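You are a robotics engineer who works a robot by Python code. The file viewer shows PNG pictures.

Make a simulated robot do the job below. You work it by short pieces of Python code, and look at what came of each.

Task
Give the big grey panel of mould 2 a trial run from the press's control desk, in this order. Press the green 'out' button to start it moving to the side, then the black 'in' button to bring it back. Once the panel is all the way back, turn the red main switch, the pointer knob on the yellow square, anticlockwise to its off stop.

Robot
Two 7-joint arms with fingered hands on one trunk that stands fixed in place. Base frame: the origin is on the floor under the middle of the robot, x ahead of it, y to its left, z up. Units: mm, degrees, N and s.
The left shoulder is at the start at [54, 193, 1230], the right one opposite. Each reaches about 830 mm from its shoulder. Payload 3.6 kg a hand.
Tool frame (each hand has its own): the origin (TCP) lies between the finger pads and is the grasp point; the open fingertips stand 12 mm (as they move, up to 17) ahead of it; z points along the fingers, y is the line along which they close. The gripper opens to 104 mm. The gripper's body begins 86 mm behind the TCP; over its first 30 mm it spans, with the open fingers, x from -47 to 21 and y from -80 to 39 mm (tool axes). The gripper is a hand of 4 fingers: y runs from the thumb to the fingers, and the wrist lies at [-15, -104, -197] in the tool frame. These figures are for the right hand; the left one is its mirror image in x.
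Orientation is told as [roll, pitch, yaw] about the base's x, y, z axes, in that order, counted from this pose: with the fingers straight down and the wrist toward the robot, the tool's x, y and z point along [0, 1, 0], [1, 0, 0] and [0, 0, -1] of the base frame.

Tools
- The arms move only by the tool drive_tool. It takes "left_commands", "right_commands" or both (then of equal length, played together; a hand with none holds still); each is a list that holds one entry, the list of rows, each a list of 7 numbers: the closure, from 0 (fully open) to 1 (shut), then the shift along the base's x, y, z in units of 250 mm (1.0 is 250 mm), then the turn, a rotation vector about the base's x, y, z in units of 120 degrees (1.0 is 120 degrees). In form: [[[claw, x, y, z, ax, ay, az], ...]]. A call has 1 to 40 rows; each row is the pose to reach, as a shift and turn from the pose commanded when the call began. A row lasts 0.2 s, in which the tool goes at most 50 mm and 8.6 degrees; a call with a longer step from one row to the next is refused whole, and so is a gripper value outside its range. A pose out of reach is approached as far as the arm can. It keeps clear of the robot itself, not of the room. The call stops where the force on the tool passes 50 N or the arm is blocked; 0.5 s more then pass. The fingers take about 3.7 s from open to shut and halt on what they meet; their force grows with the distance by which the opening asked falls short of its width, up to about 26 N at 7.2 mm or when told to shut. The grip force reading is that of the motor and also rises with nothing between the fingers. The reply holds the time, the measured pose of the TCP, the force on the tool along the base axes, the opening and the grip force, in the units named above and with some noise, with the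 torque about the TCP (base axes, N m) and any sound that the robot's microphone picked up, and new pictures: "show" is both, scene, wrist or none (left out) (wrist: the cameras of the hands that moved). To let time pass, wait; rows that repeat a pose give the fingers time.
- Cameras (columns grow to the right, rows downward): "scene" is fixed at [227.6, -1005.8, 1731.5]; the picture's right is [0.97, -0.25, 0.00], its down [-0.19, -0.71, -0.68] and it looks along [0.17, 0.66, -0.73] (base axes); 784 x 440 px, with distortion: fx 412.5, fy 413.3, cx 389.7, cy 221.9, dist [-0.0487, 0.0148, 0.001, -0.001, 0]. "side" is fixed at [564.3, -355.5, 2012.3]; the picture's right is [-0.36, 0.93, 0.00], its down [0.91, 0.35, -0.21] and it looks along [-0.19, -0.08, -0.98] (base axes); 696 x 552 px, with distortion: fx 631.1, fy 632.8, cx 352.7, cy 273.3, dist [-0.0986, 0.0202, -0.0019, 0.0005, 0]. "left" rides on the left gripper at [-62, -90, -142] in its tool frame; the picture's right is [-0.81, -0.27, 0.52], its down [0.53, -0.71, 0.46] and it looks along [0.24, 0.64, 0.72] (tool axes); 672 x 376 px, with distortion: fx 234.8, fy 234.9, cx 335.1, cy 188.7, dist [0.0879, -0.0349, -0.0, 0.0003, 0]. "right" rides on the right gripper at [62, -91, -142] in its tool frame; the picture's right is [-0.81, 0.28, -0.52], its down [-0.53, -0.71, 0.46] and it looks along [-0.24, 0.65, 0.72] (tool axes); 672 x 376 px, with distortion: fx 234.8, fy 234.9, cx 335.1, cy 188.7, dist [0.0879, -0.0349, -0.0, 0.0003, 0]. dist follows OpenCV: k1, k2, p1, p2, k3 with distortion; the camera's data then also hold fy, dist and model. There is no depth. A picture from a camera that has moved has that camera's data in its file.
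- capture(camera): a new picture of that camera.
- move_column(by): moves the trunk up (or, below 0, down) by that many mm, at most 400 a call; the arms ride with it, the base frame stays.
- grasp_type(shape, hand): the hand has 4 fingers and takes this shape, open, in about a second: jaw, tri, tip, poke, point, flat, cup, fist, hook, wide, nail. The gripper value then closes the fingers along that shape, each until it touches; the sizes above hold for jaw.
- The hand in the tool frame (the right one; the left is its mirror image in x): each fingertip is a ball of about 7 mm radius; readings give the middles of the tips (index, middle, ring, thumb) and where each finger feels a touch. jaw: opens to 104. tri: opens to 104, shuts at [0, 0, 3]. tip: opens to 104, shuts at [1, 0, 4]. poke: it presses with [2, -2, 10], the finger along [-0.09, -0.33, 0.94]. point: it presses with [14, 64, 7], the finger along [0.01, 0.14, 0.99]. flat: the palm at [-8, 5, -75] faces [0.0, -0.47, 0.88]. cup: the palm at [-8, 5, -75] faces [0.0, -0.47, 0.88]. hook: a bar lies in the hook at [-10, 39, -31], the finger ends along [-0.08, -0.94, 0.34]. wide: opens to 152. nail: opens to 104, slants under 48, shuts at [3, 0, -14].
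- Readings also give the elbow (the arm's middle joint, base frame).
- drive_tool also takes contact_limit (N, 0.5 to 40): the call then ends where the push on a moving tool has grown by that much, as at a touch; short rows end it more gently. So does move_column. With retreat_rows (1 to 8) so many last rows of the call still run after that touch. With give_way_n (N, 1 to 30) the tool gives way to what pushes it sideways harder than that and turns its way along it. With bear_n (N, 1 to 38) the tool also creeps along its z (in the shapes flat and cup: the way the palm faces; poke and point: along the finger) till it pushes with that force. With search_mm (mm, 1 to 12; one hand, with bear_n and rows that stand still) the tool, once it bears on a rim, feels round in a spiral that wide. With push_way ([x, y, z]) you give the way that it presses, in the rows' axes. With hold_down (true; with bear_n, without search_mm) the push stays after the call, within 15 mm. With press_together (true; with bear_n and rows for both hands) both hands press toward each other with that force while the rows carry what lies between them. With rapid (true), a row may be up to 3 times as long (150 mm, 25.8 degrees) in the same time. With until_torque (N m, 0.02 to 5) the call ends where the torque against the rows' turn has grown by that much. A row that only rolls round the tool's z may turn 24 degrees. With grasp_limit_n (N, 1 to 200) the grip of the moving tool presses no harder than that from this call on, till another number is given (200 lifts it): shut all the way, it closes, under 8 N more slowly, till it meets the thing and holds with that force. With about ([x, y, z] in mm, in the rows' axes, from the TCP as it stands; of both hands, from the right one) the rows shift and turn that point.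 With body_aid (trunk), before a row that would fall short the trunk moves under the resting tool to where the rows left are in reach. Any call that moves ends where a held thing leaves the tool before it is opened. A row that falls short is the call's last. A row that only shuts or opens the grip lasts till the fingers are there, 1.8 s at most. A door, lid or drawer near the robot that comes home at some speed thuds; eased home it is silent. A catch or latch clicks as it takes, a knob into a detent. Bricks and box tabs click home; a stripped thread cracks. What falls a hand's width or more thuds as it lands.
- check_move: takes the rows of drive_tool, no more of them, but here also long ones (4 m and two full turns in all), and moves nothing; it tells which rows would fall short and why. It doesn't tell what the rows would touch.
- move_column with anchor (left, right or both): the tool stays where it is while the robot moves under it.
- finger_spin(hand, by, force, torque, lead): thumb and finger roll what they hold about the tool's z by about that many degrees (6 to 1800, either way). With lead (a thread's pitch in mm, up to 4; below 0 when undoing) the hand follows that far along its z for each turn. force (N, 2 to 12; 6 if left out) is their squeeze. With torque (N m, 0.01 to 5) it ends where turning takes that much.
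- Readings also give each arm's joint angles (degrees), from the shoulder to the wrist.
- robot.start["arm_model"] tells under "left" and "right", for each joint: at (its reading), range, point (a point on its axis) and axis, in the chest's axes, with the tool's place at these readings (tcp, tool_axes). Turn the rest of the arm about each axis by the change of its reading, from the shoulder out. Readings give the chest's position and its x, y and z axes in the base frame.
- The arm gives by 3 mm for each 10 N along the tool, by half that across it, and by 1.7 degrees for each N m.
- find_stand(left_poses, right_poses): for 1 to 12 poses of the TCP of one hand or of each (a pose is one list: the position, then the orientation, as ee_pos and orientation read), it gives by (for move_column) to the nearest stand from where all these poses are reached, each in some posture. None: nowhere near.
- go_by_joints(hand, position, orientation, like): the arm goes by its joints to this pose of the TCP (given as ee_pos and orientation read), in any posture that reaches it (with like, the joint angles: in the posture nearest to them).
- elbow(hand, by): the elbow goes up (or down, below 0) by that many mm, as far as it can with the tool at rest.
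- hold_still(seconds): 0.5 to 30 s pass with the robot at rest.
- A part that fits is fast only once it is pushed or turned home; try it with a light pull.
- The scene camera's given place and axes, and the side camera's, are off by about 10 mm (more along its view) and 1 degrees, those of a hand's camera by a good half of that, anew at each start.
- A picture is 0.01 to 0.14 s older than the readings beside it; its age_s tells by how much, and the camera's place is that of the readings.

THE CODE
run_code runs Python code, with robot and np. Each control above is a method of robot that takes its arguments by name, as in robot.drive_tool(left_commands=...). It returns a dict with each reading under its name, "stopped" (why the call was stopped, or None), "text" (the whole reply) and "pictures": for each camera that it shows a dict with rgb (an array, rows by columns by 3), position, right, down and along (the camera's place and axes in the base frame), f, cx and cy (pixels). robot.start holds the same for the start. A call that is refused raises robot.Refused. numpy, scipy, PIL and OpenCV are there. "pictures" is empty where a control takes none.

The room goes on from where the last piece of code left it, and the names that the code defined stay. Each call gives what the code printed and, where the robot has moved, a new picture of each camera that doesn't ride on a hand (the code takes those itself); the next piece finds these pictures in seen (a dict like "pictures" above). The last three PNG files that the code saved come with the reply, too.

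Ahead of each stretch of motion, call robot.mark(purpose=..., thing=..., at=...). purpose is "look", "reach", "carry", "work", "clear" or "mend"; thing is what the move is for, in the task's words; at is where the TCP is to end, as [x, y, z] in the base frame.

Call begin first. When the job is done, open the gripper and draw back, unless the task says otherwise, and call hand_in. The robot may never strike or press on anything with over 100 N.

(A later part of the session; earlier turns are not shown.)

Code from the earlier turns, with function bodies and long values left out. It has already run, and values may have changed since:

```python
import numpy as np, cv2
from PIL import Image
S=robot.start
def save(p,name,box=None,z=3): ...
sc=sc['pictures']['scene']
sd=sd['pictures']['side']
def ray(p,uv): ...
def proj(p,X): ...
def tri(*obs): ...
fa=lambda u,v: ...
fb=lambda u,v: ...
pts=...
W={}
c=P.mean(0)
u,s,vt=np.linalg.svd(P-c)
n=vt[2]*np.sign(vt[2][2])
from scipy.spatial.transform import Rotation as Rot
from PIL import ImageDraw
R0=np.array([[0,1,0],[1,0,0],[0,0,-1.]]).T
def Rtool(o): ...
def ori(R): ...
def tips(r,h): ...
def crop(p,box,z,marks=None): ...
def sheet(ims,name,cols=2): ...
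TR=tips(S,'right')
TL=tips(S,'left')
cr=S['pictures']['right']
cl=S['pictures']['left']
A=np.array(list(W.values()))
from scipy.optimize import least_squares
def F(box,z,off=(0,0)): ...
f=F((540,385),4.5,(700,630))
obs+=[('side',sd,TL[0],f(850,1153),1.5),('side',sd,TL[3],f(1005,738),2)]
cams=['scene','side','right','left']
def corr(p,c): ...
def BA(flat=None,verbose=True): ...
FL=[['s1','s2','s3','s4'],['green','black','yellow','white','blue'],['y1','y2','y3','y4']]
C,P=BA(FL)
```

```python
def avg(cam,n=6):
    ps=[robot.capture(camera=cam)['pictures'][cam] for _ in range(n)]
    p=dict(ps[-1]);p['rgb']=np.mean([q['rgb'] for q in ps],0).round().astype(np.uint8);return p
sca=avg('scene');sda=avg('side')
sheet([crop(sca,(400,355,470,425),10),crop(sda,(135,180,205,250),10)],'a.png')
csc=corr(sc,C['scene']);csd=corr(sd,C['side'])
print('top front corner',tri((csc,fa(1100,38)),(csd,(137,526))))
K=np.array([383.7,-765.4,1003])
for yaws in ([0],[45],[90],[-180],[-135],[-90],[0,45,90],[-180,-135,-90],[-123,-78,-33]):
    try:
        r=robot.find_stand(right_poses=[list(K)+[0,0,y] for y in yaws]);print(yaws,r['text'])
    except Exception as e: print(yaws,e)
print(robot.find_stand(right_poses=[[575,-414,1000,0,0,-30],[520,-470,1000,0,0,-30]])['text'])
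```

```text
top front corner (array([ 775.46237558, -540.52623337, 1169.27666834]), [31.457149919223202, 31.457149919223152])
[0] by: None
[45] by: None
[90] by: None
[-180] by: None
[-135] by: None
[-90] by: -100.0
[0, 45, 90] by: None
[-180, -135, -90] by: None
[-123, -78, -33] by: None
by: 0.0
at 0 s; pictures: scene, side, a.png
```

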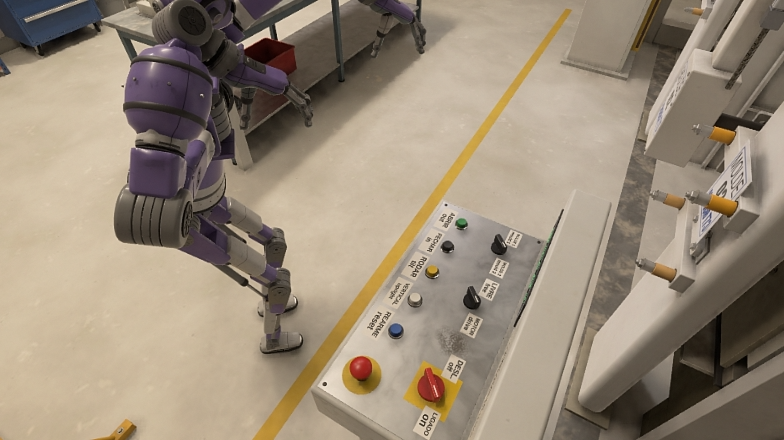

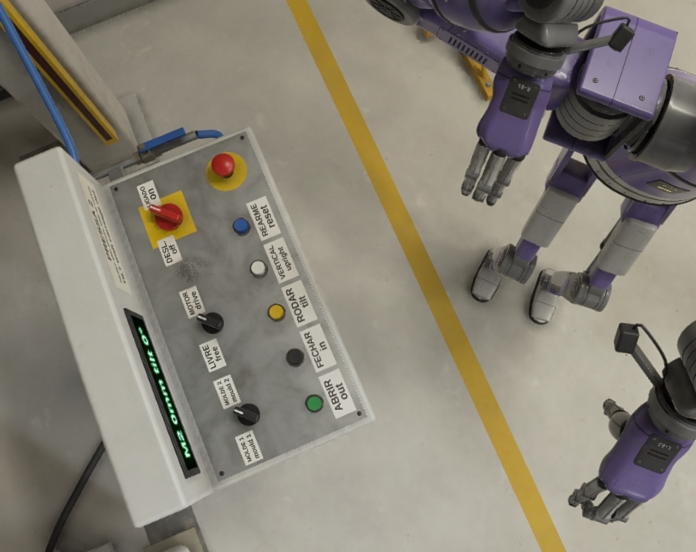

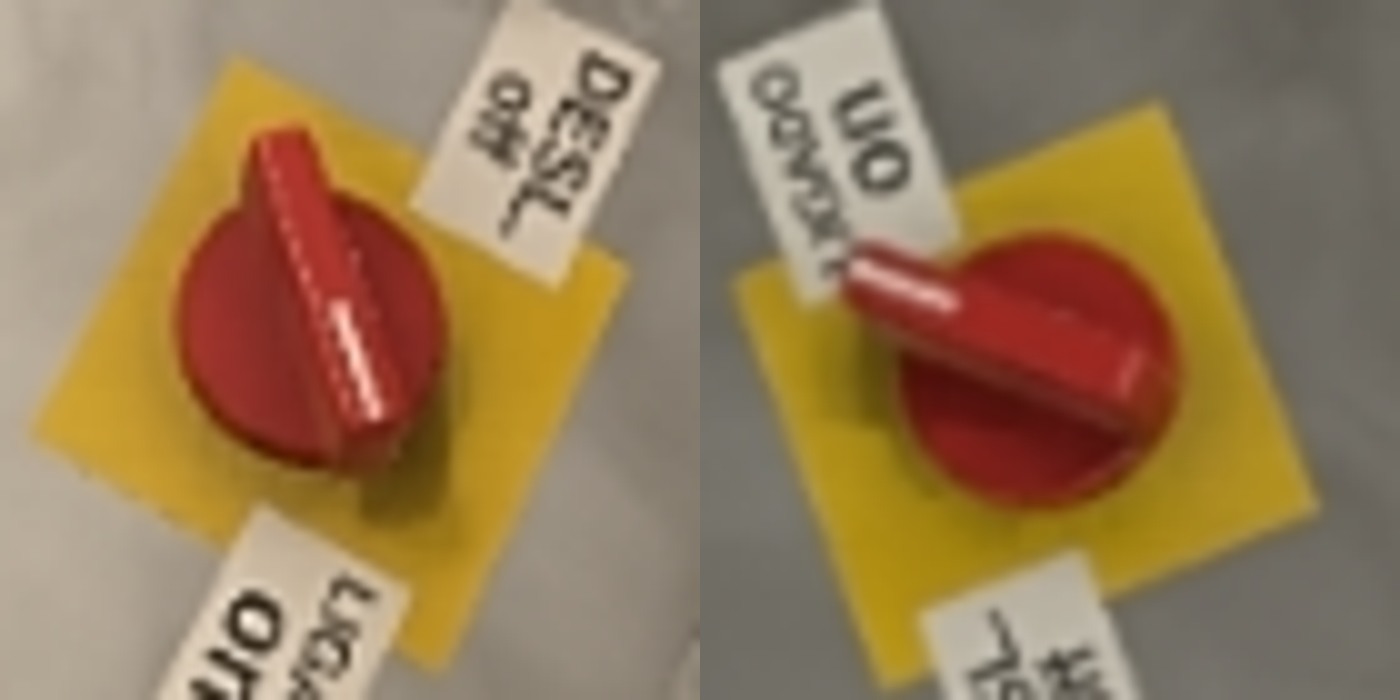

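```python
f1=F((400,355),10);f2=F((135,180),10,(700,0))
for n_,a,b in [('tail',(281,132),(1130,368)),('w0',(340,303),(957,300)),('w1',(374,420),(850,265)),('disc',(311,322),(1037,368))]:
    X,e=tri((csc,f1(*a)),(csd,f2(*b)));print(n_,X.round(1),np.round(e,1))
def onz(p,uv,z):
    o,d=ray(p,uv);return o+d*(z-o[2])/d[2]
for uv in [(257,137),(305,127),(347,435),(400,425),(175,320),(447,325)]: print(uv,onz(csc,f1(*uv),1012).round(1),onz(csc,f1(*uv),985).round(1))
# display corners
for a,b in [((1052,117),(370,1290)),((862,588),(155,695))]:
    print(tri((csc,fa(*a)),(csd,fb(*b))))
sheet([crop(sca,(490,170,640,340),5),crop(sda,(90,400,240,552),5)],'a.png')
AM=S['arm_model']['right']
def fk(q,chest=None):
    cp,ca=chest if chest is not None else (np.array(S['chest position']),np.array(S['chest axes']).T)
    R=np.eye(3);t=np.zeros(3);pts_=[]
    for i in range(7):
        p=np.array(AM['point'][i]);a=np.array(AM['axis'][i]);pts_.append(cp+ca@(R@p+t))
        Ri=Rot.from_rotvec(a*np.radians(q[i]-AM['at'][i])).as_matrix()
        t=R@(p-Ri@p)+t;R=R@Ri
    return cp+ca@(R@np.array(AM['tcp'])+t),ca@R@np.array(AM['tool_axes']).T,np.array(pts_)
q=list(AM['at']);print(fk(q));q[3]=2;pp=fk(q)[2];print(np.linalg.norm(pp[5]-pp[1]))
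print(robot.check_move(right_commands=[[[0,(383.7-201.9)/250,(-765.4+292.6)/250,(1003-1259.4)/250,0,0,0]]])['text'])
```

```text
tail [ 379.6 -737.4 1013.3] [0.8 0.8]
w0 [ 379.6 -769.  1014.6] [0.6 0.6]
w1 [ 379.7 -788.9 1012.9] [0.1 0.1]
disc [ 379.9 -762.1  986.7] [0. 0.]
(257, 137) [ 376.2 -737.1 1012. ] [ 381.5 -727.1  985. ]
(305, 127) [ 384.9 -737.6 1012. ] [ 390.6 -727.6  985. ]
(347, 435) [ 374.6 -789.8 1012. ] [ 379.9 -781.8  985. ]
(400, 425) [ 383.7 -790.6 1012. ] [ 389.4 -782.6  985. ]
(175, 320) [ 352.6 -763.8 1012. ] [ 357.1 -754.8  985. ]
(447, 325) [ 397.1 -776.9 1012. ] [ 403.2 -768.4  985. ]
(array([ 734.76126448, -533.82606947, 1113.7437904 ]), [0.8584025890950807, 0.8584025890954491])
(array([ 546.34152126, -730.47557481, 1065.32604045]), [6.111690298145456, 6.111690298145479])
(array([ 202.99217, -292.96251, 1260.63793]), array([[-3.5561000e-04,  9.9995801e-01,  8.5365000e-04],
       [ 1.0000000e+00,  4.2295000e-04,  1.9829000e-03],
       [ 2.0063700e-03,  8.5405000e-04, -9.9995805e-01]]), array([[  55.05092, -124.996  , 1230.866  ],
       [  55.06452, -192.996  , 1230.866  ],
       [  38.00501, -284.99979, 1231.87389],
       [   6.04213, -500.9064 , 1262.26969],
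       [  37.39423, -452.29807, 1339.65341],
       [  98.44876, -308.38241, 1457.73746],
       [ 131.54716, -308.27579, 1413.83556]]))
600.9652599777783
right hand would fall short: row 1 (row 1: joint 7 at its end (1 is at the shoulder); short by 365.0 mm and 0.0 degrees; no clear posture reaches the last pose from here; it does with the tool turned by [-21.0, -21.0, 0.0] degrees about the base axes; with body_aid the robot looks for a place from which the rows are in reach)
right fingertips at the last pose, as now bent (base frame): [[442.0, -759.0, 1000.0], [443.0, -776.0, 999.0], [443.0, -793.0, 1003.0], [325.0, -765.0, 1001.0]]
at 0 s; pictures: scene, side, a.png
```

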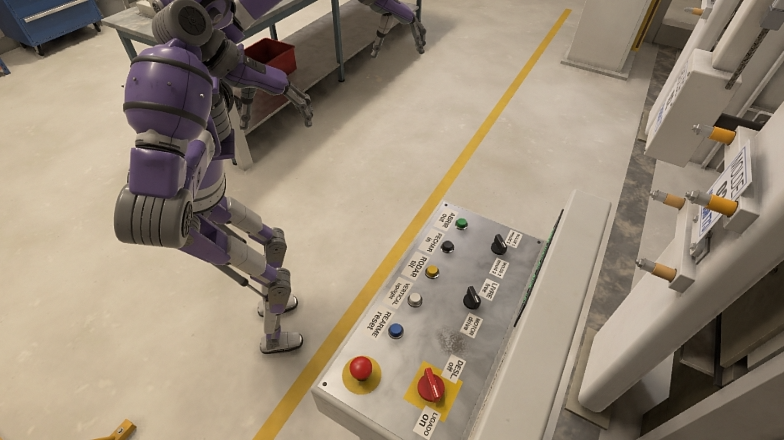

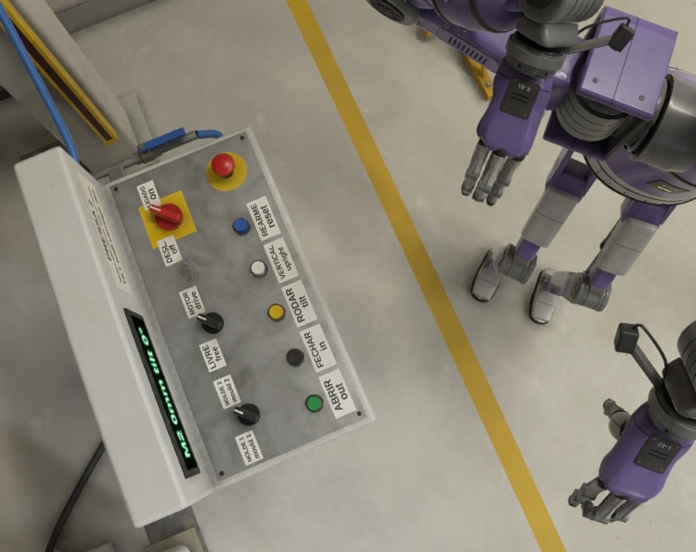

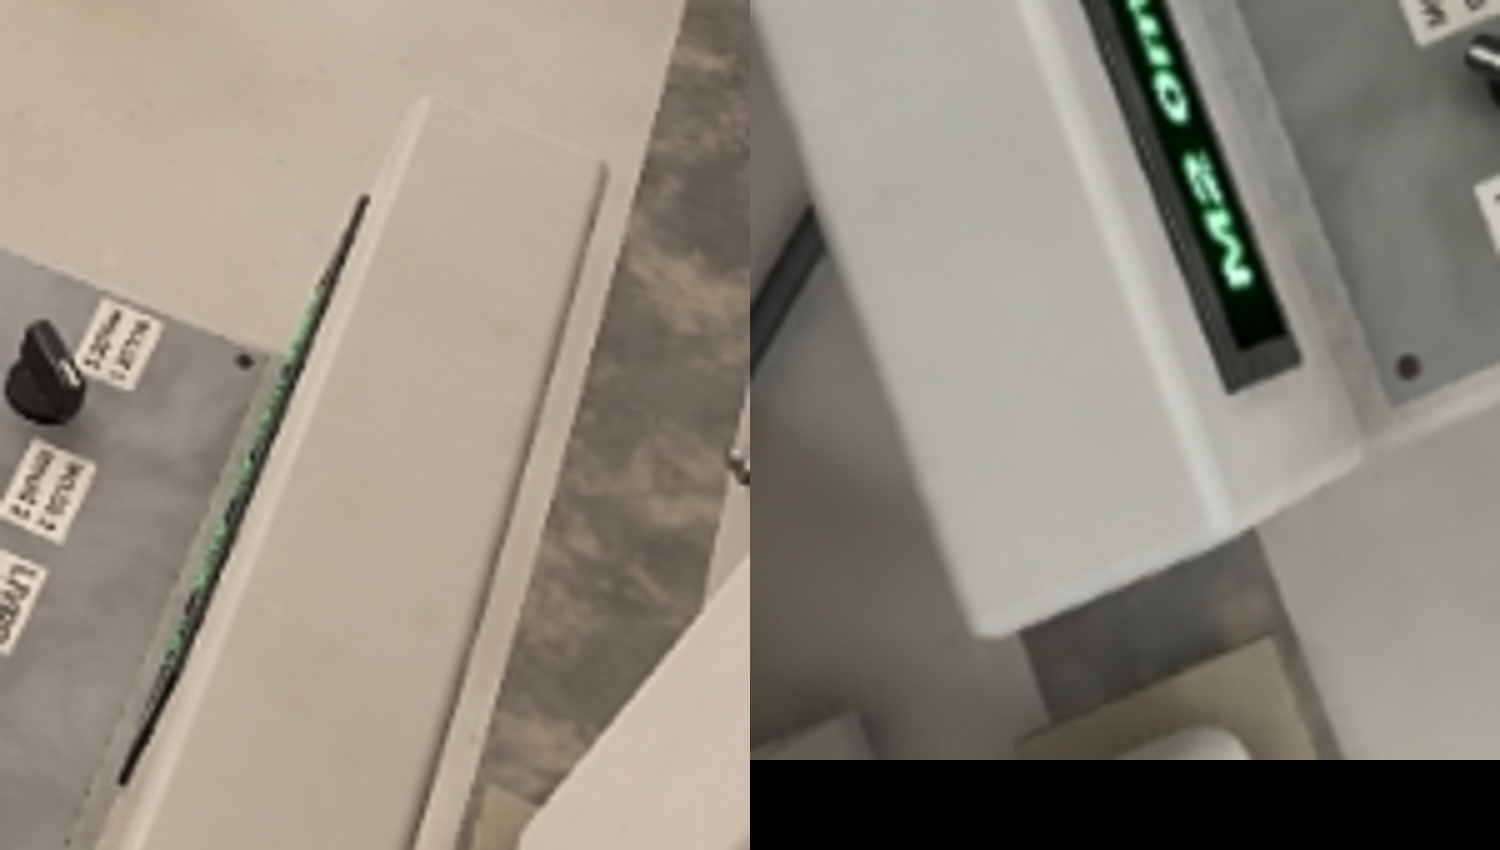

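```python
KC=np.array([379.8,-762.5,1002.])
Rz=lambda a:Rot.from_euler('z',a,degrees=True).as_matrix()
Rx=lambda a:Rot.from_euler('x',a,degrees=True).as_matrix()
Ry=lambda a:Rot.from_euler('y',a,degrees=True).as_matrix()
def knobpose(turn,lean,tilt,r=10,z=1002):
    R=Rz(turn)@Rx(-lean)@Rz(-180)@Ry(tilt)@R0
    p=np.array([KC[0],KC[1],z])+Rz(turn)@np.array([0,r,0])
    return p,R
lo,hi=np.array(AM['range']).T
def ik(p,R,q0,chest=None):
    def r(q):
        a,b,_=fk(q,chest);return np.r_[a-p,300*Rot.from_matrix(b@R.T).as_rotvec(),.01*(q-q0)]
    s=least_squares(r,np.clip(q0,lo+1,hi-1),bounds=(lo,hi));return s.x,np.linalg.norm(s.fun[:6])
sh=np.array([55,-193,1231])
for lean,tilt in [(30,10),(30,15),(40,10),(40,15),(35,20),(45,5),(25,20)]:
    ps=[knobpose(t,lean,tilt) for t in (0,45,95)]
    d=[round(np.linalg.norm(p+R@[-15,-104,-197]-sh)) for p,R in ps]
    print(lean,tilt,d,robot.find_stand(right_poses=[list(p)+list(ori(R)) for p,R in ps])['text'])
    q=np.array([60,60,0,40,0,40,-60.])
    for p,R in ps:
        q,e=ik(p,R,q);print('   ',q.round(),round(e,1))
```

```text
30 10 [593, 517, 550] by: None
    [-53. 135. -18.  32. -34.  70. -28.] 0.0
    [-25. 135. -39.  73. -55.  21. -45.] 0.0
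    [-35. 129. -56.  60. -98. -38. -28.] 0.0
30 15 [578, 518, 566] by: -100.0
    [-44. 134. -20.  44. -39.  61. -24.] 0.0
    [-17. 129. -37.  73. -59.  22. -49.] 0.0
    [ -39.  126.  -56.   51. -104.  -46.  -19.] 0.0
40 10 [574, 492, 545] by: -100.0
    [-49. 140. -24.  47. -42.  60. -12.] 0.0
    [ -18.  131.  -37.   82. -107.   22.    5.] 0.0
    [  -4.  114.  -49.   62. -125.  -23.  -30.] 0.0
40 15 [559, 493, 562] by: -100.0
    [-43. 140. -26.  55. -45.  52.  -9.] 0.0
    [ -12.  127.  -38.   82. -109.   19.    1.] 0.0
    [ -13.  112.  -45.   54. -130.  -33.  -21.] 0.0
35 20 [553, 507, 582] by: None
    [-37. 136. -26.  58. -45.  48. -14.] 0.0
    [-14. 128. -41.  77. -66.  12. -42.] 0.0
    [ -43.  120.  -52.   42. -105.  -53.  -16.] 0.0
45 5 [584, 484, 529] by: -100.0
    [-56. 142. -24.  40. -41.  66.  -9.] 0.0
    [ -19.  130.  -33.   85. -120.   33.   18.] 0.0
    [  30.  107.  -62.   69. -135.   -9.  -36.] 0.0
25 20 [576, 536, 588] by: None
    [-39. 130. -19.  45. -38.  60. -30.] 0.0
    [-11. 122. -31.  66. -54.  32. -66.] 0.0
    [ -18.  100.    3.   37.  -40.   48. -152.] 0.0
at 0 s; pictures: scene, side
```

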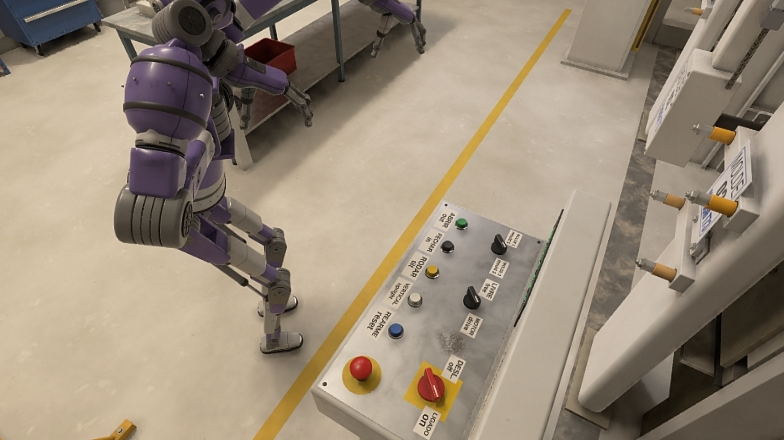

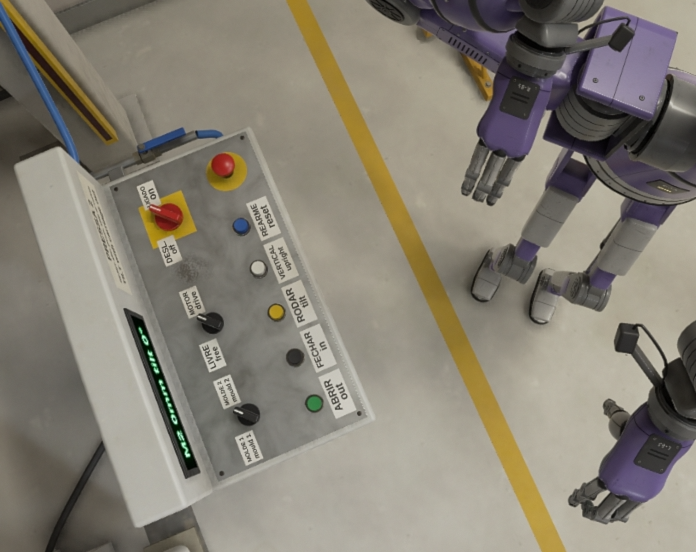

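```python
from scipy.spatial.transform import Slerp
from scipy.interpolate import CubicSpline
cur=[np.array(S['right_ee_pos'],float),Rtool(S['right_orientation'])]
def rows_of(poses,claw,base=None):
    p0,Rb=base or cur
    cl_=np.broadcast_to(claw,(len(poses),))
    return [[float(c),*((p-p0)/250).tolist(),*(np.degrees(Rot.from_matrix(R@Rb.T).as_rotvec())/120).tolist()] for (p,R),c in zip(poses,cl_)]
def bez(ctrl,t):
    c=[np.array(x,float) for x in ctrl]
    while len(c)>1: c=[(1-t)*a+t*b for a,b in zip(c[:-1],c[1:])]
    return c[0]
def path(p1,R1,via=(),base=None,mm=42,deg=7.8,nmin=3):
    p0,Rb=base or cur
    sl=Slerp([0,1],Rot.from_matrix([Rb,R1]))
    for n in range(nmin,41):
        u=np.arange(1,n+1)/n;ts=np.clip(.3*u+.7*(3*u**2-2*u**3),0,1)
        ps=[(bez([p0,*via,p1],t),sl(t).as_matrix()) for t in ts]
        al=[(p0,Rb)]+ps
        if all(np.linalg.norm(a[0]-b[0])<=mm and np.degrees(Rot.from_matrix(a[1]@b[1].T).magnitude())<=deg for a,b in zip(al[:-1],al[1:])): break
    return ps
def brief(r):
    print('\n'.join(l for l in r['text'].split('\n') if not l.startswith('left_')))
G=P['green'].copy();Bk=P['black'].copy()
for yaw in (-45,-70):
    RB=Rz(yaw)@Ry(-8)@R0
    ps=path(G+[0,0,50],RB,via=[G+[-40,10,220]])
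    print(yaw,len(ps))
    q=np.array(AM['at'])
    for p,R in ps: q,e=ik(p,R,q)
    print(q.round(),e,fk(q)[2][3])
    ext=[(G+[0,0,5],RB),(Bk+[0,0,40],RB),(Bk+[0,0,5],RB),(Bk+[0,0,50],RB)]
    pk,Rk=knobpose(0,35,15)
    ext+=path(pk+[0,20,50],Rk,base=(Bk+[0,0,50],RB),mm=100,deg=25)+[knobpose(t,35,15) for t in (0,20,40,60,80,100)]
    print(robot.check_move(right_commands=[rows_of(ps+ext,0)])['text'])
```

```text
-45 17
[  81.   60.  -50.   97. -147.   90. -110.] 5.944352082640279e-05 [ 216.56936802 -451.05221763 1156.58855178]
every row is in reach
right fingertips at the last pose, as now bent (base frame): [[395.0, -816.0, 991.0], [382.0, -819.0, 980.0], [366.0, -823.0, 974.0], [353.0, -709.0, 1013.0]]
-70 17
[  87.   50.  -53.   88. -154.  108.  -94.] 7.095295347522679e-05 [ 261.80534855 -415.33640153 1153.3064627 ]
every row is in reach
right fingertips at the last pose, as now bent (base frame): [[395.0, -816.0, 991.0], [382.0, -819.0, 980.0], [366.0, -823.0, 974.0], [353.0, -709.0, 1013.0]]
at 0 s; pictures: scene, side
```

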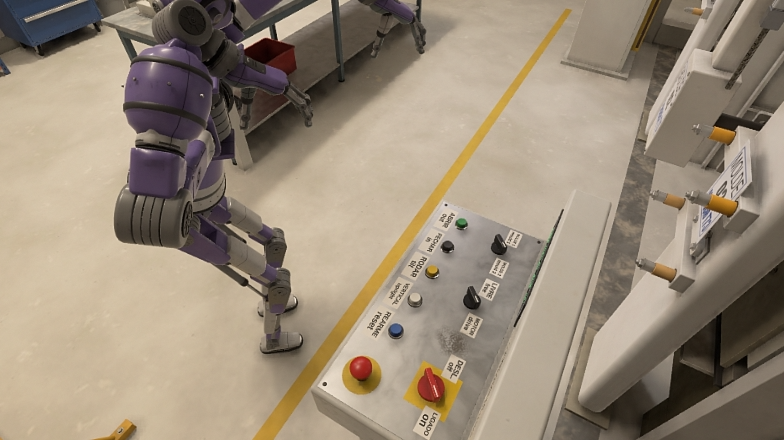

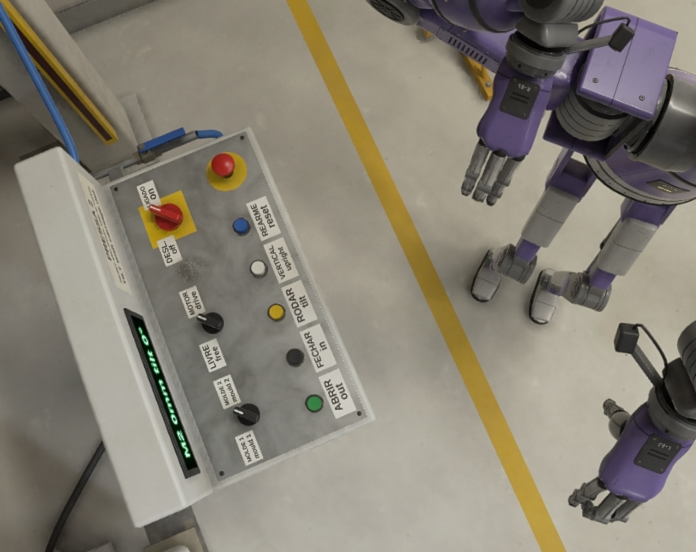

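```python
RB=Rz(-45)@Ry(-8)@R0
PK=np.array([2,-2,10.])
tgt=G+[0,0,28]-RB@PK
robot.mark(purpose='reach',thing="green 'out' button",at=tgt.tolist())
r=robot.grasp_type(shape='poke',hand='right');brief(r)
def go(poses,claw=0,**kw):
    r=robot.drive_tool(right_commands=[rows_of(poses,claw)],**kw)
    if r['stopped']: cur[:]=[np.array(r['right_ee_pos'],float),Rtool(r['right_orientation'])]
    else: cur[:]=[poses[-1][0].copy(),poses[-1][1].copy()]
    brief(r);print('cmd',poses[-1][0].round(1),ori(poses[-1][1]).round(1));return r
r=go(path(tgt,RB,via=[G+[-40,10,220]]),0,show='wrist')
r1=r;T1=tips(r,'right');print(T1)
pr1=avg('right',3);pl1=avg('left',3);ps1=avg('scene',3);pd1=avg('side',3)
def around(p,cam,X,half,z,marks):
    q=corr(p,C[cam]);u,v=proj(q,X)[0].round().astype(int);b=(u-half,v-half,u+half,v+half);print(cam,b);return crop(q,b,z,marks)
M=np.vstack([T1,G,Bk])
sheet([around(p,c,G+[0,0,20],50,6,M) for p,c in [(pr1,'right'),(pl1,'left'),(ps1,'scene'),(pd1,'side')]],'a.png')
crop(corr(pr1,C['right']),(0,0,672,376),2,np.array(list(P.values()))).save('b.png')
```

```text
time_s: 1.6
right_ee_pos: [201.7, -292.7, 1259.4]
right_orientation: [0.1, -0.1, 0.0]
right_contact_force: [-1.2, 0.1, 0.0]
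right_moment: [0.04, 0.0, 0.0]
right_width: 0.0
right_finger_force: 0.1
right_shape: poke
right_fingertips: [[-0.3, 13.7, 6.1], [-8.7, -3.3, -42.3], [-25.0, -7.0, -50.9], [37.2, 40.2, -31.1]]
right_joint angles: [108.8, 100.5, -12.4, 140.6, -55.3, 107.0, -129.7]
right_elbow: [3.3, -498.7, 1260.4]
trunk travel left (down, up): [-458.0, 78.0]
chest position: [36.4, -0.4, 1238.4]
chest axes: [[0.9263, 0.0, -0.3767], [0.0, 1.0, 0.0], [0.3767, 0.0, 0.9263]]
time_s: 5.5
right_ee_pos: [575.2, -417.7, 1030.3]
right_orientation: [0.1, -7.8, -45.1]
right_contact_force: [0.3, -0.2, -0.4]
right_moment: [0.01, -0.01, 0.0]
right_width: 0.0
right_finger_force: 0.1
right_shape: poke
right_fingertips: [[2.0, -0.2, 3.5], [-9.1, -3.8, -47.1], [-24.6, -6.8, -55.0], [5.7, -3.5, -41.5]]
right_joint angles: [78.1, 58.9, -46.8, 96.9, -148.4, 89.7, -111.0]
right_elbow: [214.5, -448.3, 1145.8]
right joints allow a turn about the tool's z of: [100.0, -50.0]
trunk travel left (down, up): [-458.0, 78.0]
chest position: [36.4, -0.4, 1238.7]
chest axes: [[0.9265, 0.0, -0.3762], [0.0, 1.0, 0.0], [0.3762, 0.0, 0.9265]]
cmd [ 574.5 -416.5 1029.9] [  0.  -8. -45.]
[[ 576.81609364 -416.47971839 1026.80870309]
 [ 561.52784713 -416.98834159 1076.4326975 ]
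 [ 547.6865979  -425.0768615  1083.8256445 ]
 [ 572.76197831 -407.2809544  1070.95082458]]
right (np.int64(267), np.int64(191), np.int64(367), np.int64(291))
left (np.int64(579), np.int64(68), np.int64(679), np.int64(168))
scene (np.int64(412), np.int64(166), np.int64(512), np.int64(266))
side (np.int64(263), np.int64(353), np.int64(363), np.int64(453))
at 6 s; pictures: scene, side, a.png, b.png
```

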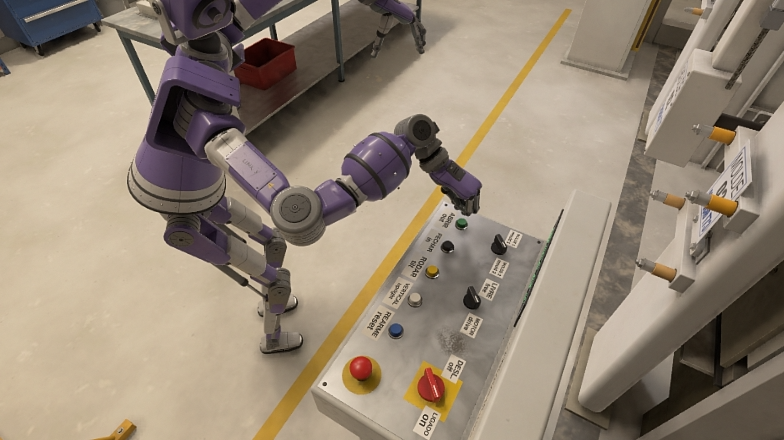

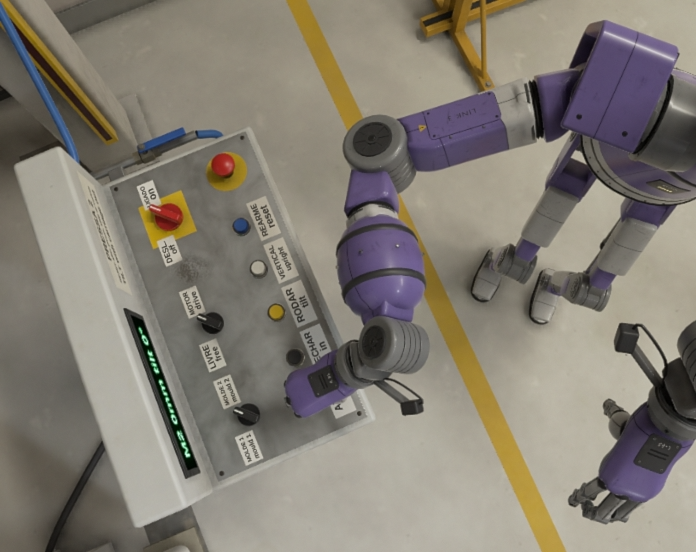

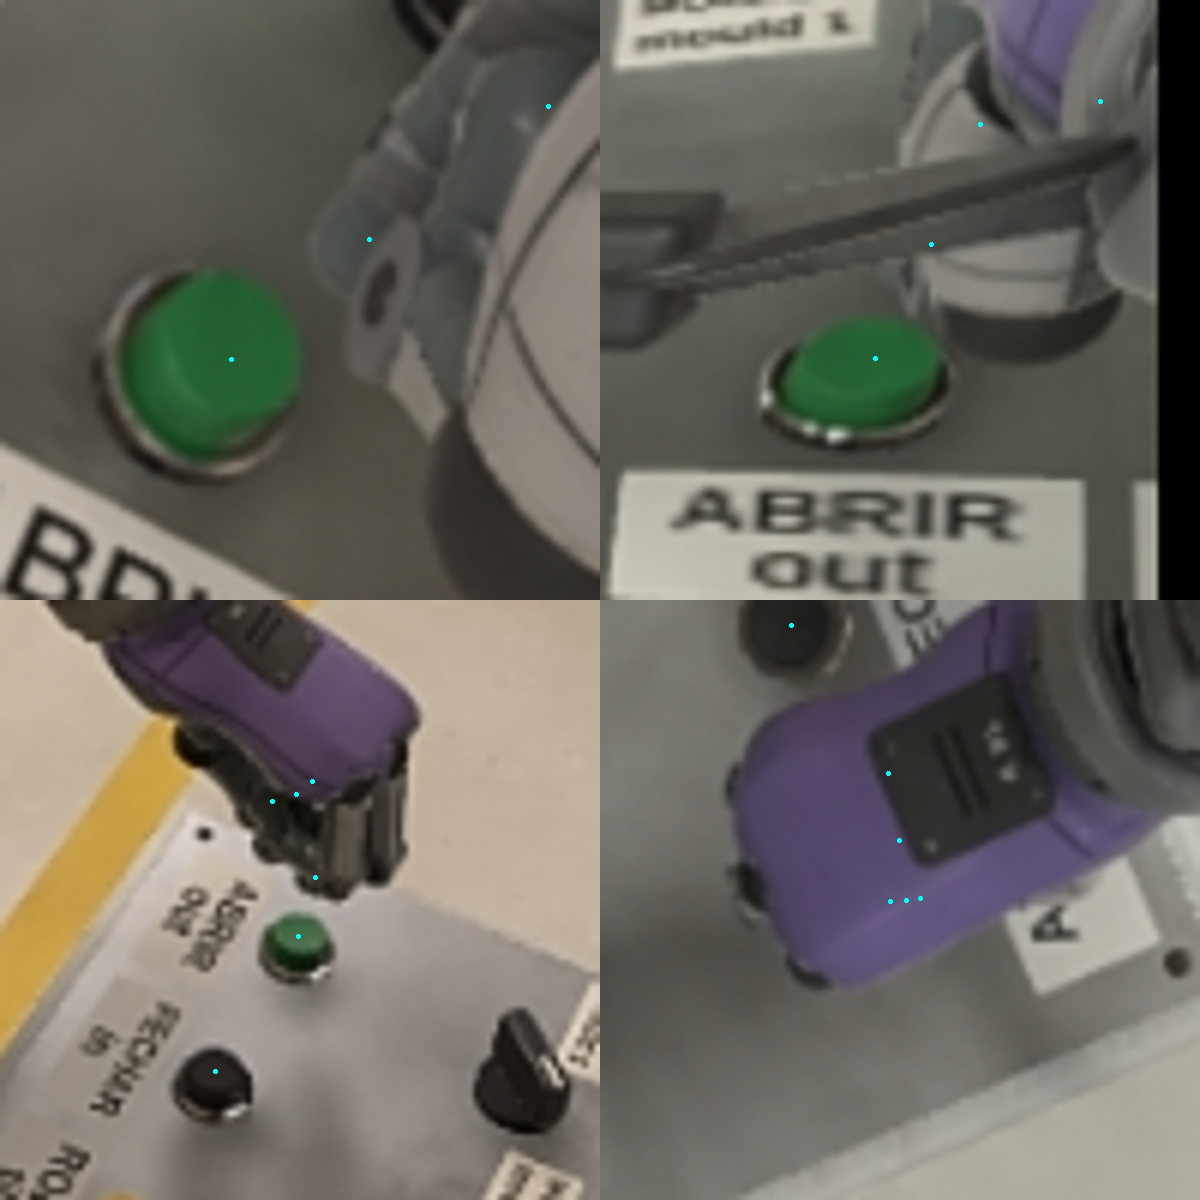

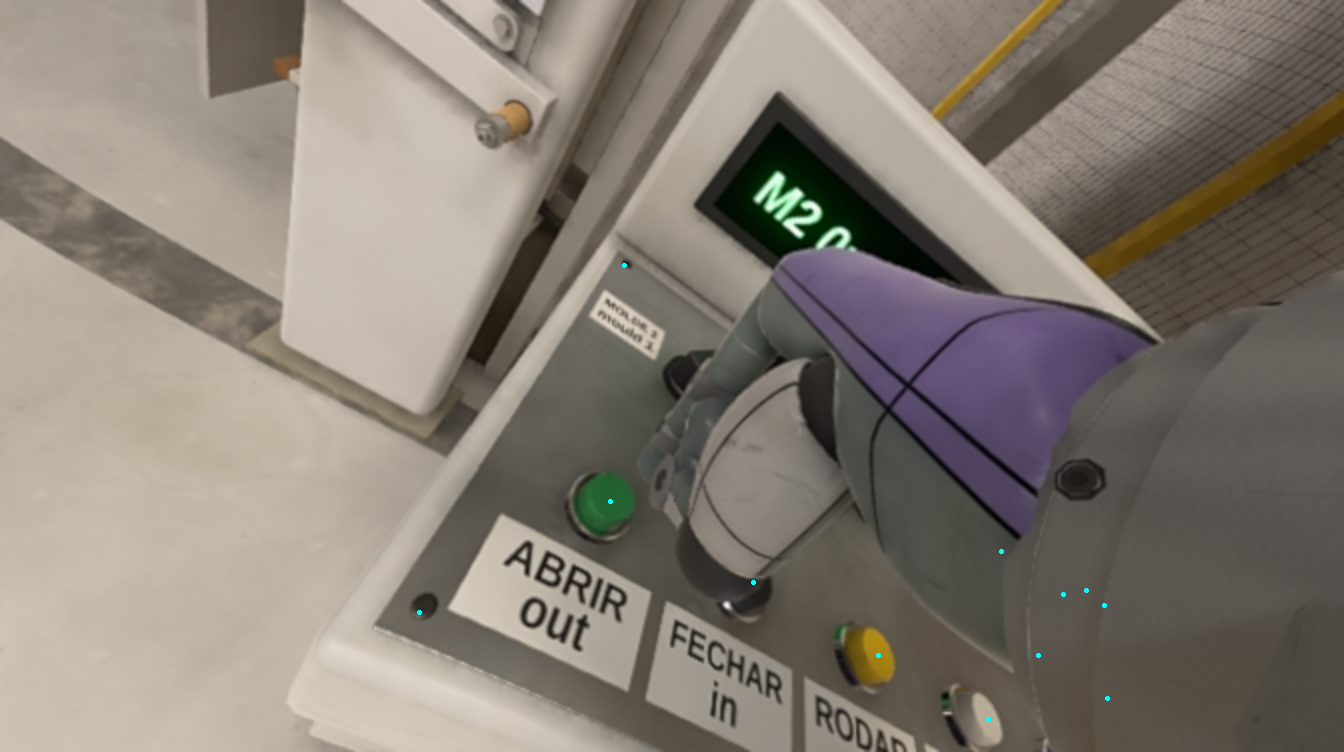

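```python
f=F((267,191),6);obs.append(('right',pr1,'green',f(233,343),.8))
f=F((0,0),2)
for k,uv,sg in [('s1',(425,605),.8),('s2',(627,263),.8),('yellow',(875,651),1.2),('white',(985,715),1.5)]: obs.append(('right',pr1,k,f(*uv),sg))
C,P=BA(FL,False);G=P['green'].copy();Bk=P['black'].copy();print(G,Bk,C['right'].round(2))
tipoff=RB@np.array([2,-.2,3.5])-[0,0,7]   # lowest point of the fingertip from the TCP
bias=np.array([.6,-1,0])
def press(X,limit=10):
    b=X-tipoff-bias
    hs=[22,16,11,7,4,2,0,-1.5,-3,-4.5,-6,-7.5,-9,-10.5,-12,-13.5,-15]
    ps=[(b+[0,0,h],RB) for h in hs]+[(b+[0,0,h],RB) for h in (-7,5,15,20)]
    return ps,b
ps,b=press(G)
robot.mark(purpose='work',thing="green 'out' button",at=(b-[0,0,5]).tolist())
r=go(ps,0,contact_limit=10,retreat_rows=4)
def disp(name='a.png'):
    p=robot.capture(camera='side')['pictures']['side']
    src=np.float32([[184,482],[122,306],[143,314],[203,477]]);dst=np.float32([[0,0],[900,0],[900,160],[0,160]])
    im=Image.fromarray(cv2.warpPerspective(p['rgb'],cv2.getPerspectiveTransform(src,dst),(900,160),flags=cv2.INTER_CUBIC))
    if name: im.save(name)
    return im
disp()
save(robot.capture(camera='right')['pictures']['right'],'b.png',None,1.5)
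```

```text
[ 576.34263281 -415.66876922  991.45436462] [ 520.2310511  -471.71197406  991.20555417] [ 3.39  1.84 -3.28 -0.11  0.27 -0.39]
time_s: 10.3
right_ee_pos: [573.6, -415.7, 1034.4]
right_orientation: [0.3, -8.1, -45.3]
right_contact_force: [-0.4, 0.1, -0.4]
right_moment: [-0.02, 0.02, -0.01]
right_width: 0.0
right_finger_force: 0.1
right_shape: poke
right_fingertips: [[2.0, -0.2, 3.5], [-9.1, -3.8, -47.1], [-24.6, -6.8, -55.0], [5.7, -3.5, -41.5]]
right_joint angles: [78.5, 59.3, -47.0, 97.6, -148.1, 90.1, -110.6]
right_elbow: [213.2, -450.5, 1147.0]
right joints allow a turn about the tool's z of: [100.0, -50.0]
a touch in row 15; it went on from row 18
trunk travel left (down, up): [-459.0, 78.0]
chest position: [36.3, -0.4, 1238.7]
chest axes: [[0.9266, 0.0, -0.3762], [0.0, 1.0, 0.0], [0.3762, 0.0, 0.9266]]
heard: click
cmd [ 574.1 -415.9 1021.9] [  0.  -8. -45.]
at 11 s; pictures: scene, side, a.png, b.png
```

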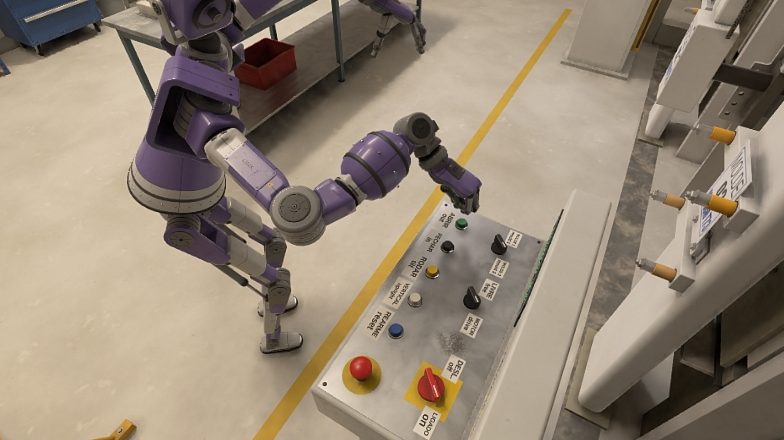

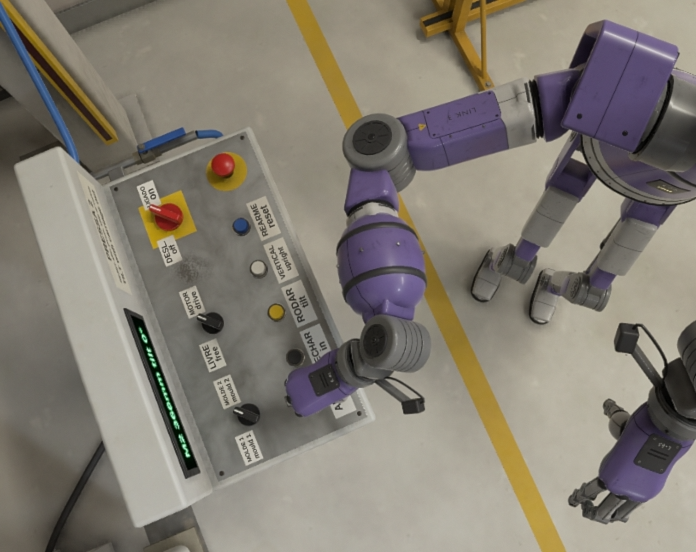

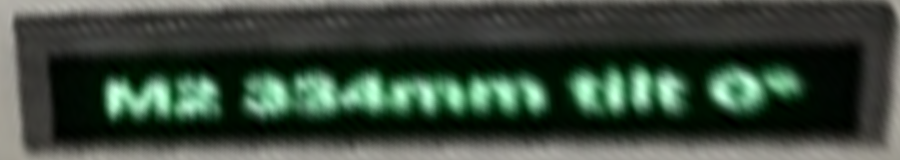

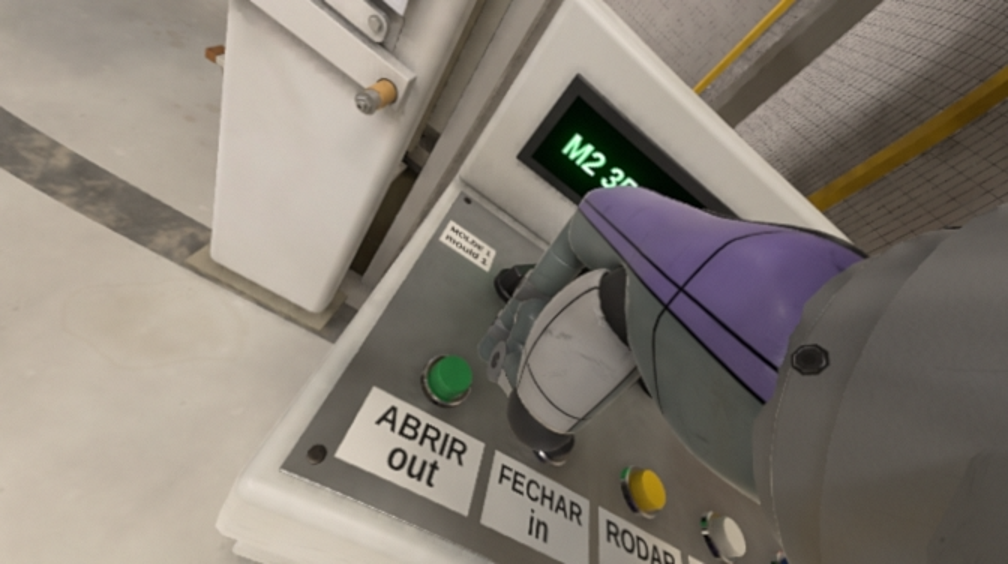

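```python
print(r['stopped'])
cur[:]=[np.array(r['right_ee_pos'],float),Rtool(r['right_orientation'])]
bias=np.array([.3,-.5,0])
ps,b=press(Bk)
robot.mark(purpose='reach',thing="black 'in' button",at=(b+[0,0,26]).tolist())
r=go(path(b+[0,0,26],RB,nmin=4),0)
disp()
q=corr(robot.capture(camera='right')['pictures']['right'],C['right'])
crop(q,(200,130,460,330),4,np.vstack([tips(r,'right')[0],Bk])).save('b.png');pr2=robot.capture(camera='right')['pictures']['right']
```

```text
None
time_s: 11.9
right_ee_pos: [520.1, -473.7, 1028.1]
right_orientation: [-0.4, -8.0, -44.6]
right_contact_force: [0.2, 0.2, -0.3]
right_moment: [0.01, 0.0, -0.02]
right_width: 0.0
right_finger_force: 0.0
right_shape: poke
right_fingertips: [[2.0, -0.2, 3.5], [-9.1, -3.8, -47.1], [-24.6, -6.8, -55.0], [5.7, -3.5, -41.5]]
right_joint angles: [70.3, 74.3, -44.4, 104.3, -141.1, 81.4, -109.9]
right_elbow: [145.0, -489.8, 1175.3]
right joints allow a turn about the tool's z of: [130.0, -40.0]
trunk travel left (down, up): [-459.0, 78.0]
chest position: [36.2, -0.4, 1238.7]
chest axes: [[0.9266, 0.0, -0.3761], [0.0, 1.0, 0.0], [0.3761, 0.0, 0.9266]]
cmd [ 518.3 -472.4 1027.7] [  0.  -8. -45.]
at 13 s; pictures: scene, side, a.png, b.png
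```

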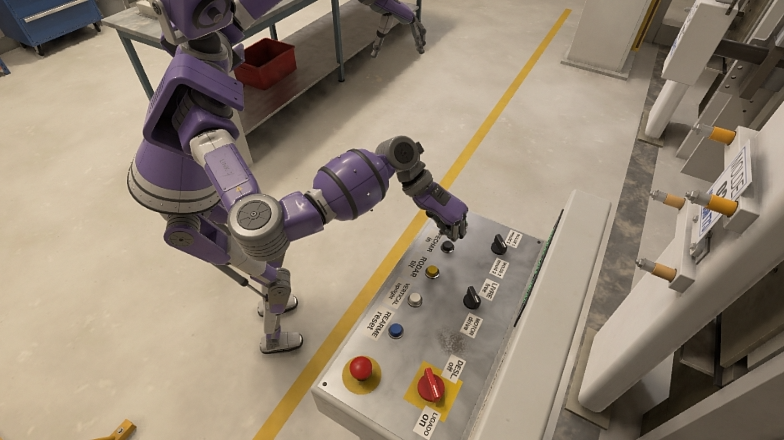

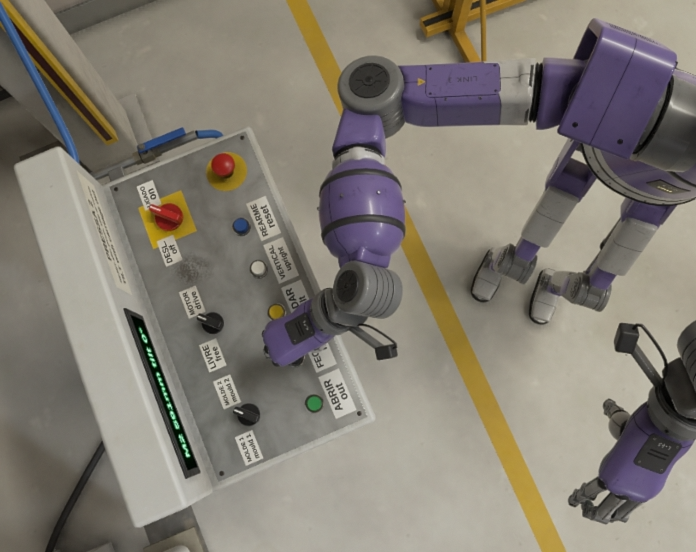

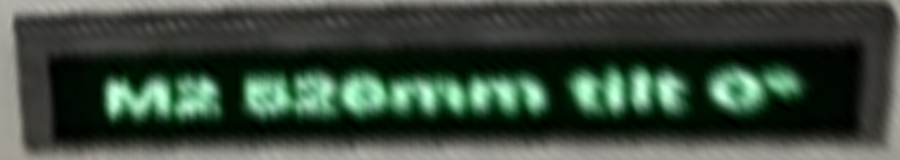

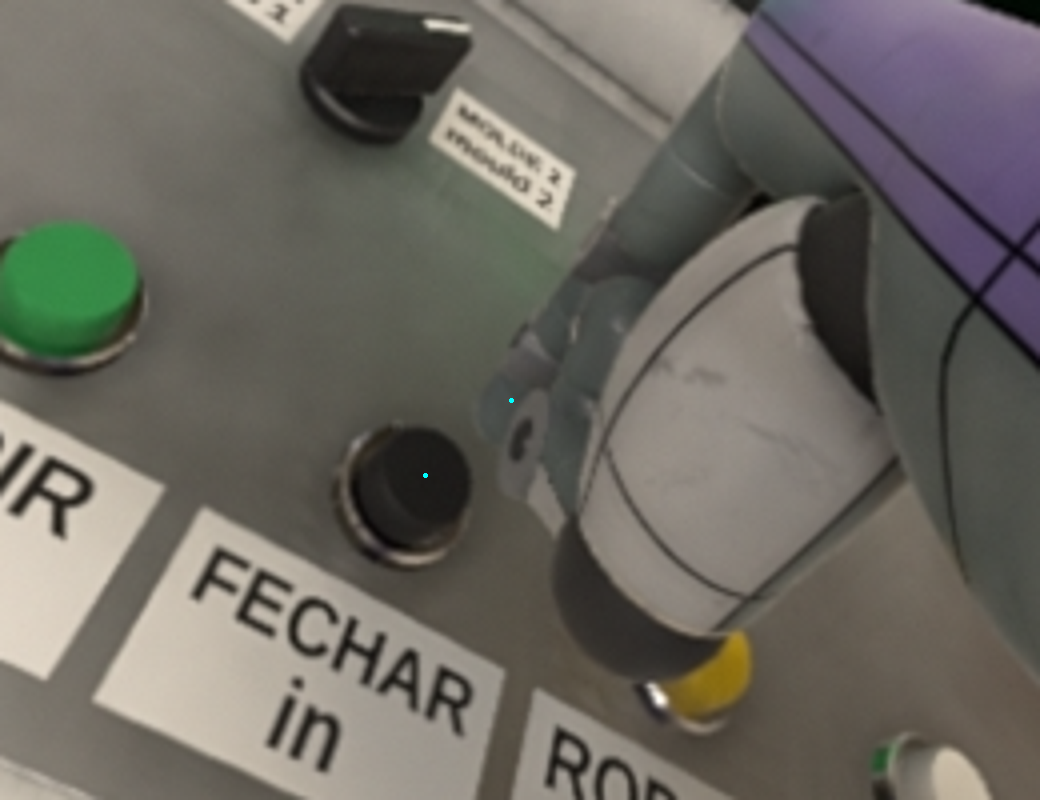

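```python
d0=disp(None)
robot.mark(purpose='work',thing="black 'in' button",at=(b-[0,0,5]).tolist())
r=go(ps,0,contact_limit=10,retreat_rows=4)
cur[:]=[np.array(r['right_ee_pos'],float),Rtool(r['right_orientation'])]
d1=disp(None);d2=disp(None)
sheet([d0,d1,d2],'a.png',1)
```

```text
time_s: 18.7
right_ee_pos: [517.8, -472.7, 1032.7]
right_orientation: [-0.4, -8.3, -44.5]
right_contact_force: [0.1, 0.9, -0.7]
right_moment: [-0.04, 0.0, -0.02]
right_width: 0.0
right_finger_force: 0.1
right_shape: poke
right_fingertips: [[1.9, 1.3, 2.3], [-9.1, -3.8, -47.1], [-24.6, -6.8, -55.0], [5.7, -3.5, -41.5]]
right_joint angles: [70.7, 74.5, -43.9, 104.8, -140.9, 82.3, -110.2]
right_elbow: [143.4, -485.9, 1178.0]
right joints allow a turn about the tool's z of: [130.0, -40.0]
a touch in row 14; it went on from row 18
trunk travel left (down, up): [-459.0, 78.0]
chest position: [36.4, -0.4, 1238.7]
chest axes: [[0.9265, 0.0, -0.3762], [0.0, 1.0, 0.0], [0.3762, 0.0, 0.9265]]
heard: click
cmd [ 518.3 -472.4 1021.7] [  0.  -8. -45.]
at 19 s; pictures: scene, side, a.png
```

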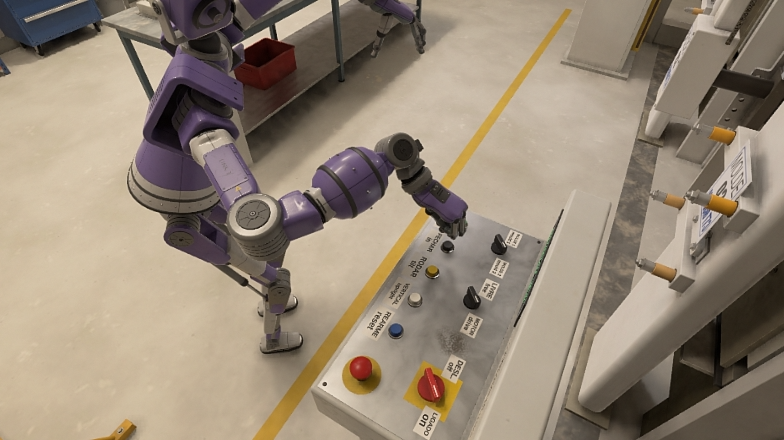

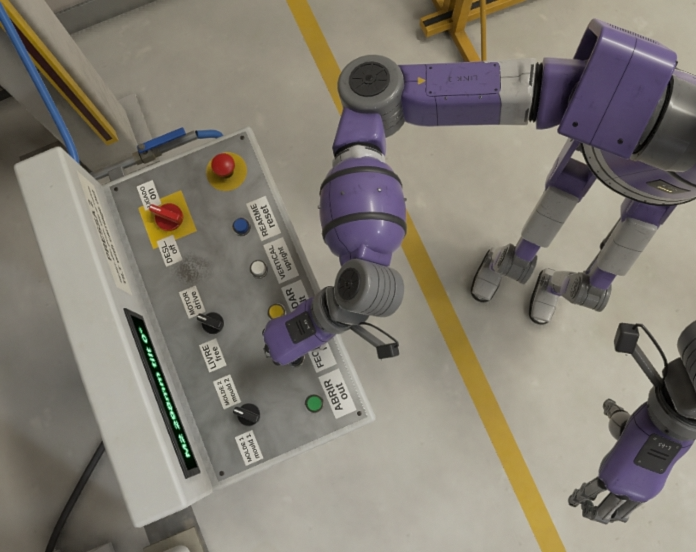

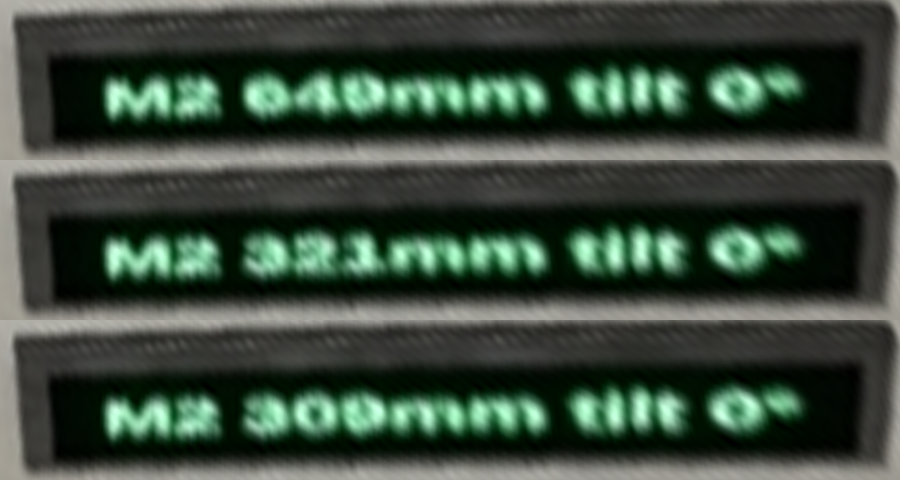

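```python
LEAN,TILT,RR=35,15,12
pk,Rk=knobpose(0,LEAN,TILT,RR)
pre=pk+np.array([0,18,42.])
ps=path(pre,Rk,via=[cur[0]+[-25,-40,70],pre+[10,70,60]])
box=np.array([[x,y,z] for x in(-47,24) for y in(-68,65) for z in(-129,10)]+[[80,-91,-142]])
print(len(ps),[(round((p+box@R.T)[:,2].min()),round(((p+box@R.T)@[.707,-.707,0]).max())) for p,R in ps])
chk=robot.check_move(right_commands=[rows_of(ps+[knobpose(t,LEAN,TILT,RR) for t in (0,20,40,60,80,100,115)],0)])['text'];print(chk)
if chk.startswith('every row'):
    robot.mark(purpose='reach',thing='red main switch',at=pre.tolist())
    r=robot.grasp_type(shape='tip',hand='right');print(r['right_fingertips'],r['right_contact_force'])
    r=go(ps,np.clip(np.linspace(0,.75,len(ps)),0,.6))
    pr3=avg('right',3);ps3=avg('scene',3);pd3=avg('side',3)
    T3=tips(r,'right');print(T3)
    M=np.vstack([T3[[0,3]],[379.6,-737.4,1013.3],[379.6,-769,1014],[379.7,-788.9,1013.3]])
    sheet([around(p,c,KC+[0,0,20],h,300/h,M) for p,c,h in [(pr3,'right',75),(ps3,'scene',60),(pd3,'side',60)]]+[disp(None).resize((600,107))],'a.png')
    crop(corr(pr3,C['right']),(0,0,672,376),2,np.array(list(P.values()))).save('b.png')
```

```text
23 [(1016, 767), (1019, 769), (1023, 771), (1027, 774), (1031, 776), (1035, 778), (1039, 780), (1042, 782), (1045, 783), (1047, 783), (1048, 782), (1048, 782), (1048, 780), (1047, 779), (1045, 777), (1043, 790), (1035, 802), (1027, 813), (1019, 823), (1011, 831), (1005, 837), (999, 842), (995, 845)]
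right hand would fall short: row 30 (row 30: joint 7 at its end (1 is at the shoulder); short by 2.0 mm and 7.0 degrees; no clear posture reaches the last pose from here; it does with the tool turned by [-4.0, -24.0, -17.0] degrees about the base axes; with body_aid the robot looks for a place from which the rows are in reach)
right fingertips at the last pose, as now bent (base frame): [[373.0, -765.0, 1002.0], [343.0, -790.0, 1036.0], [326.0, -797.0, 1033.0], [357.0, -782.0, 1039.0]]
at 22 s; pictures: scene, side
```

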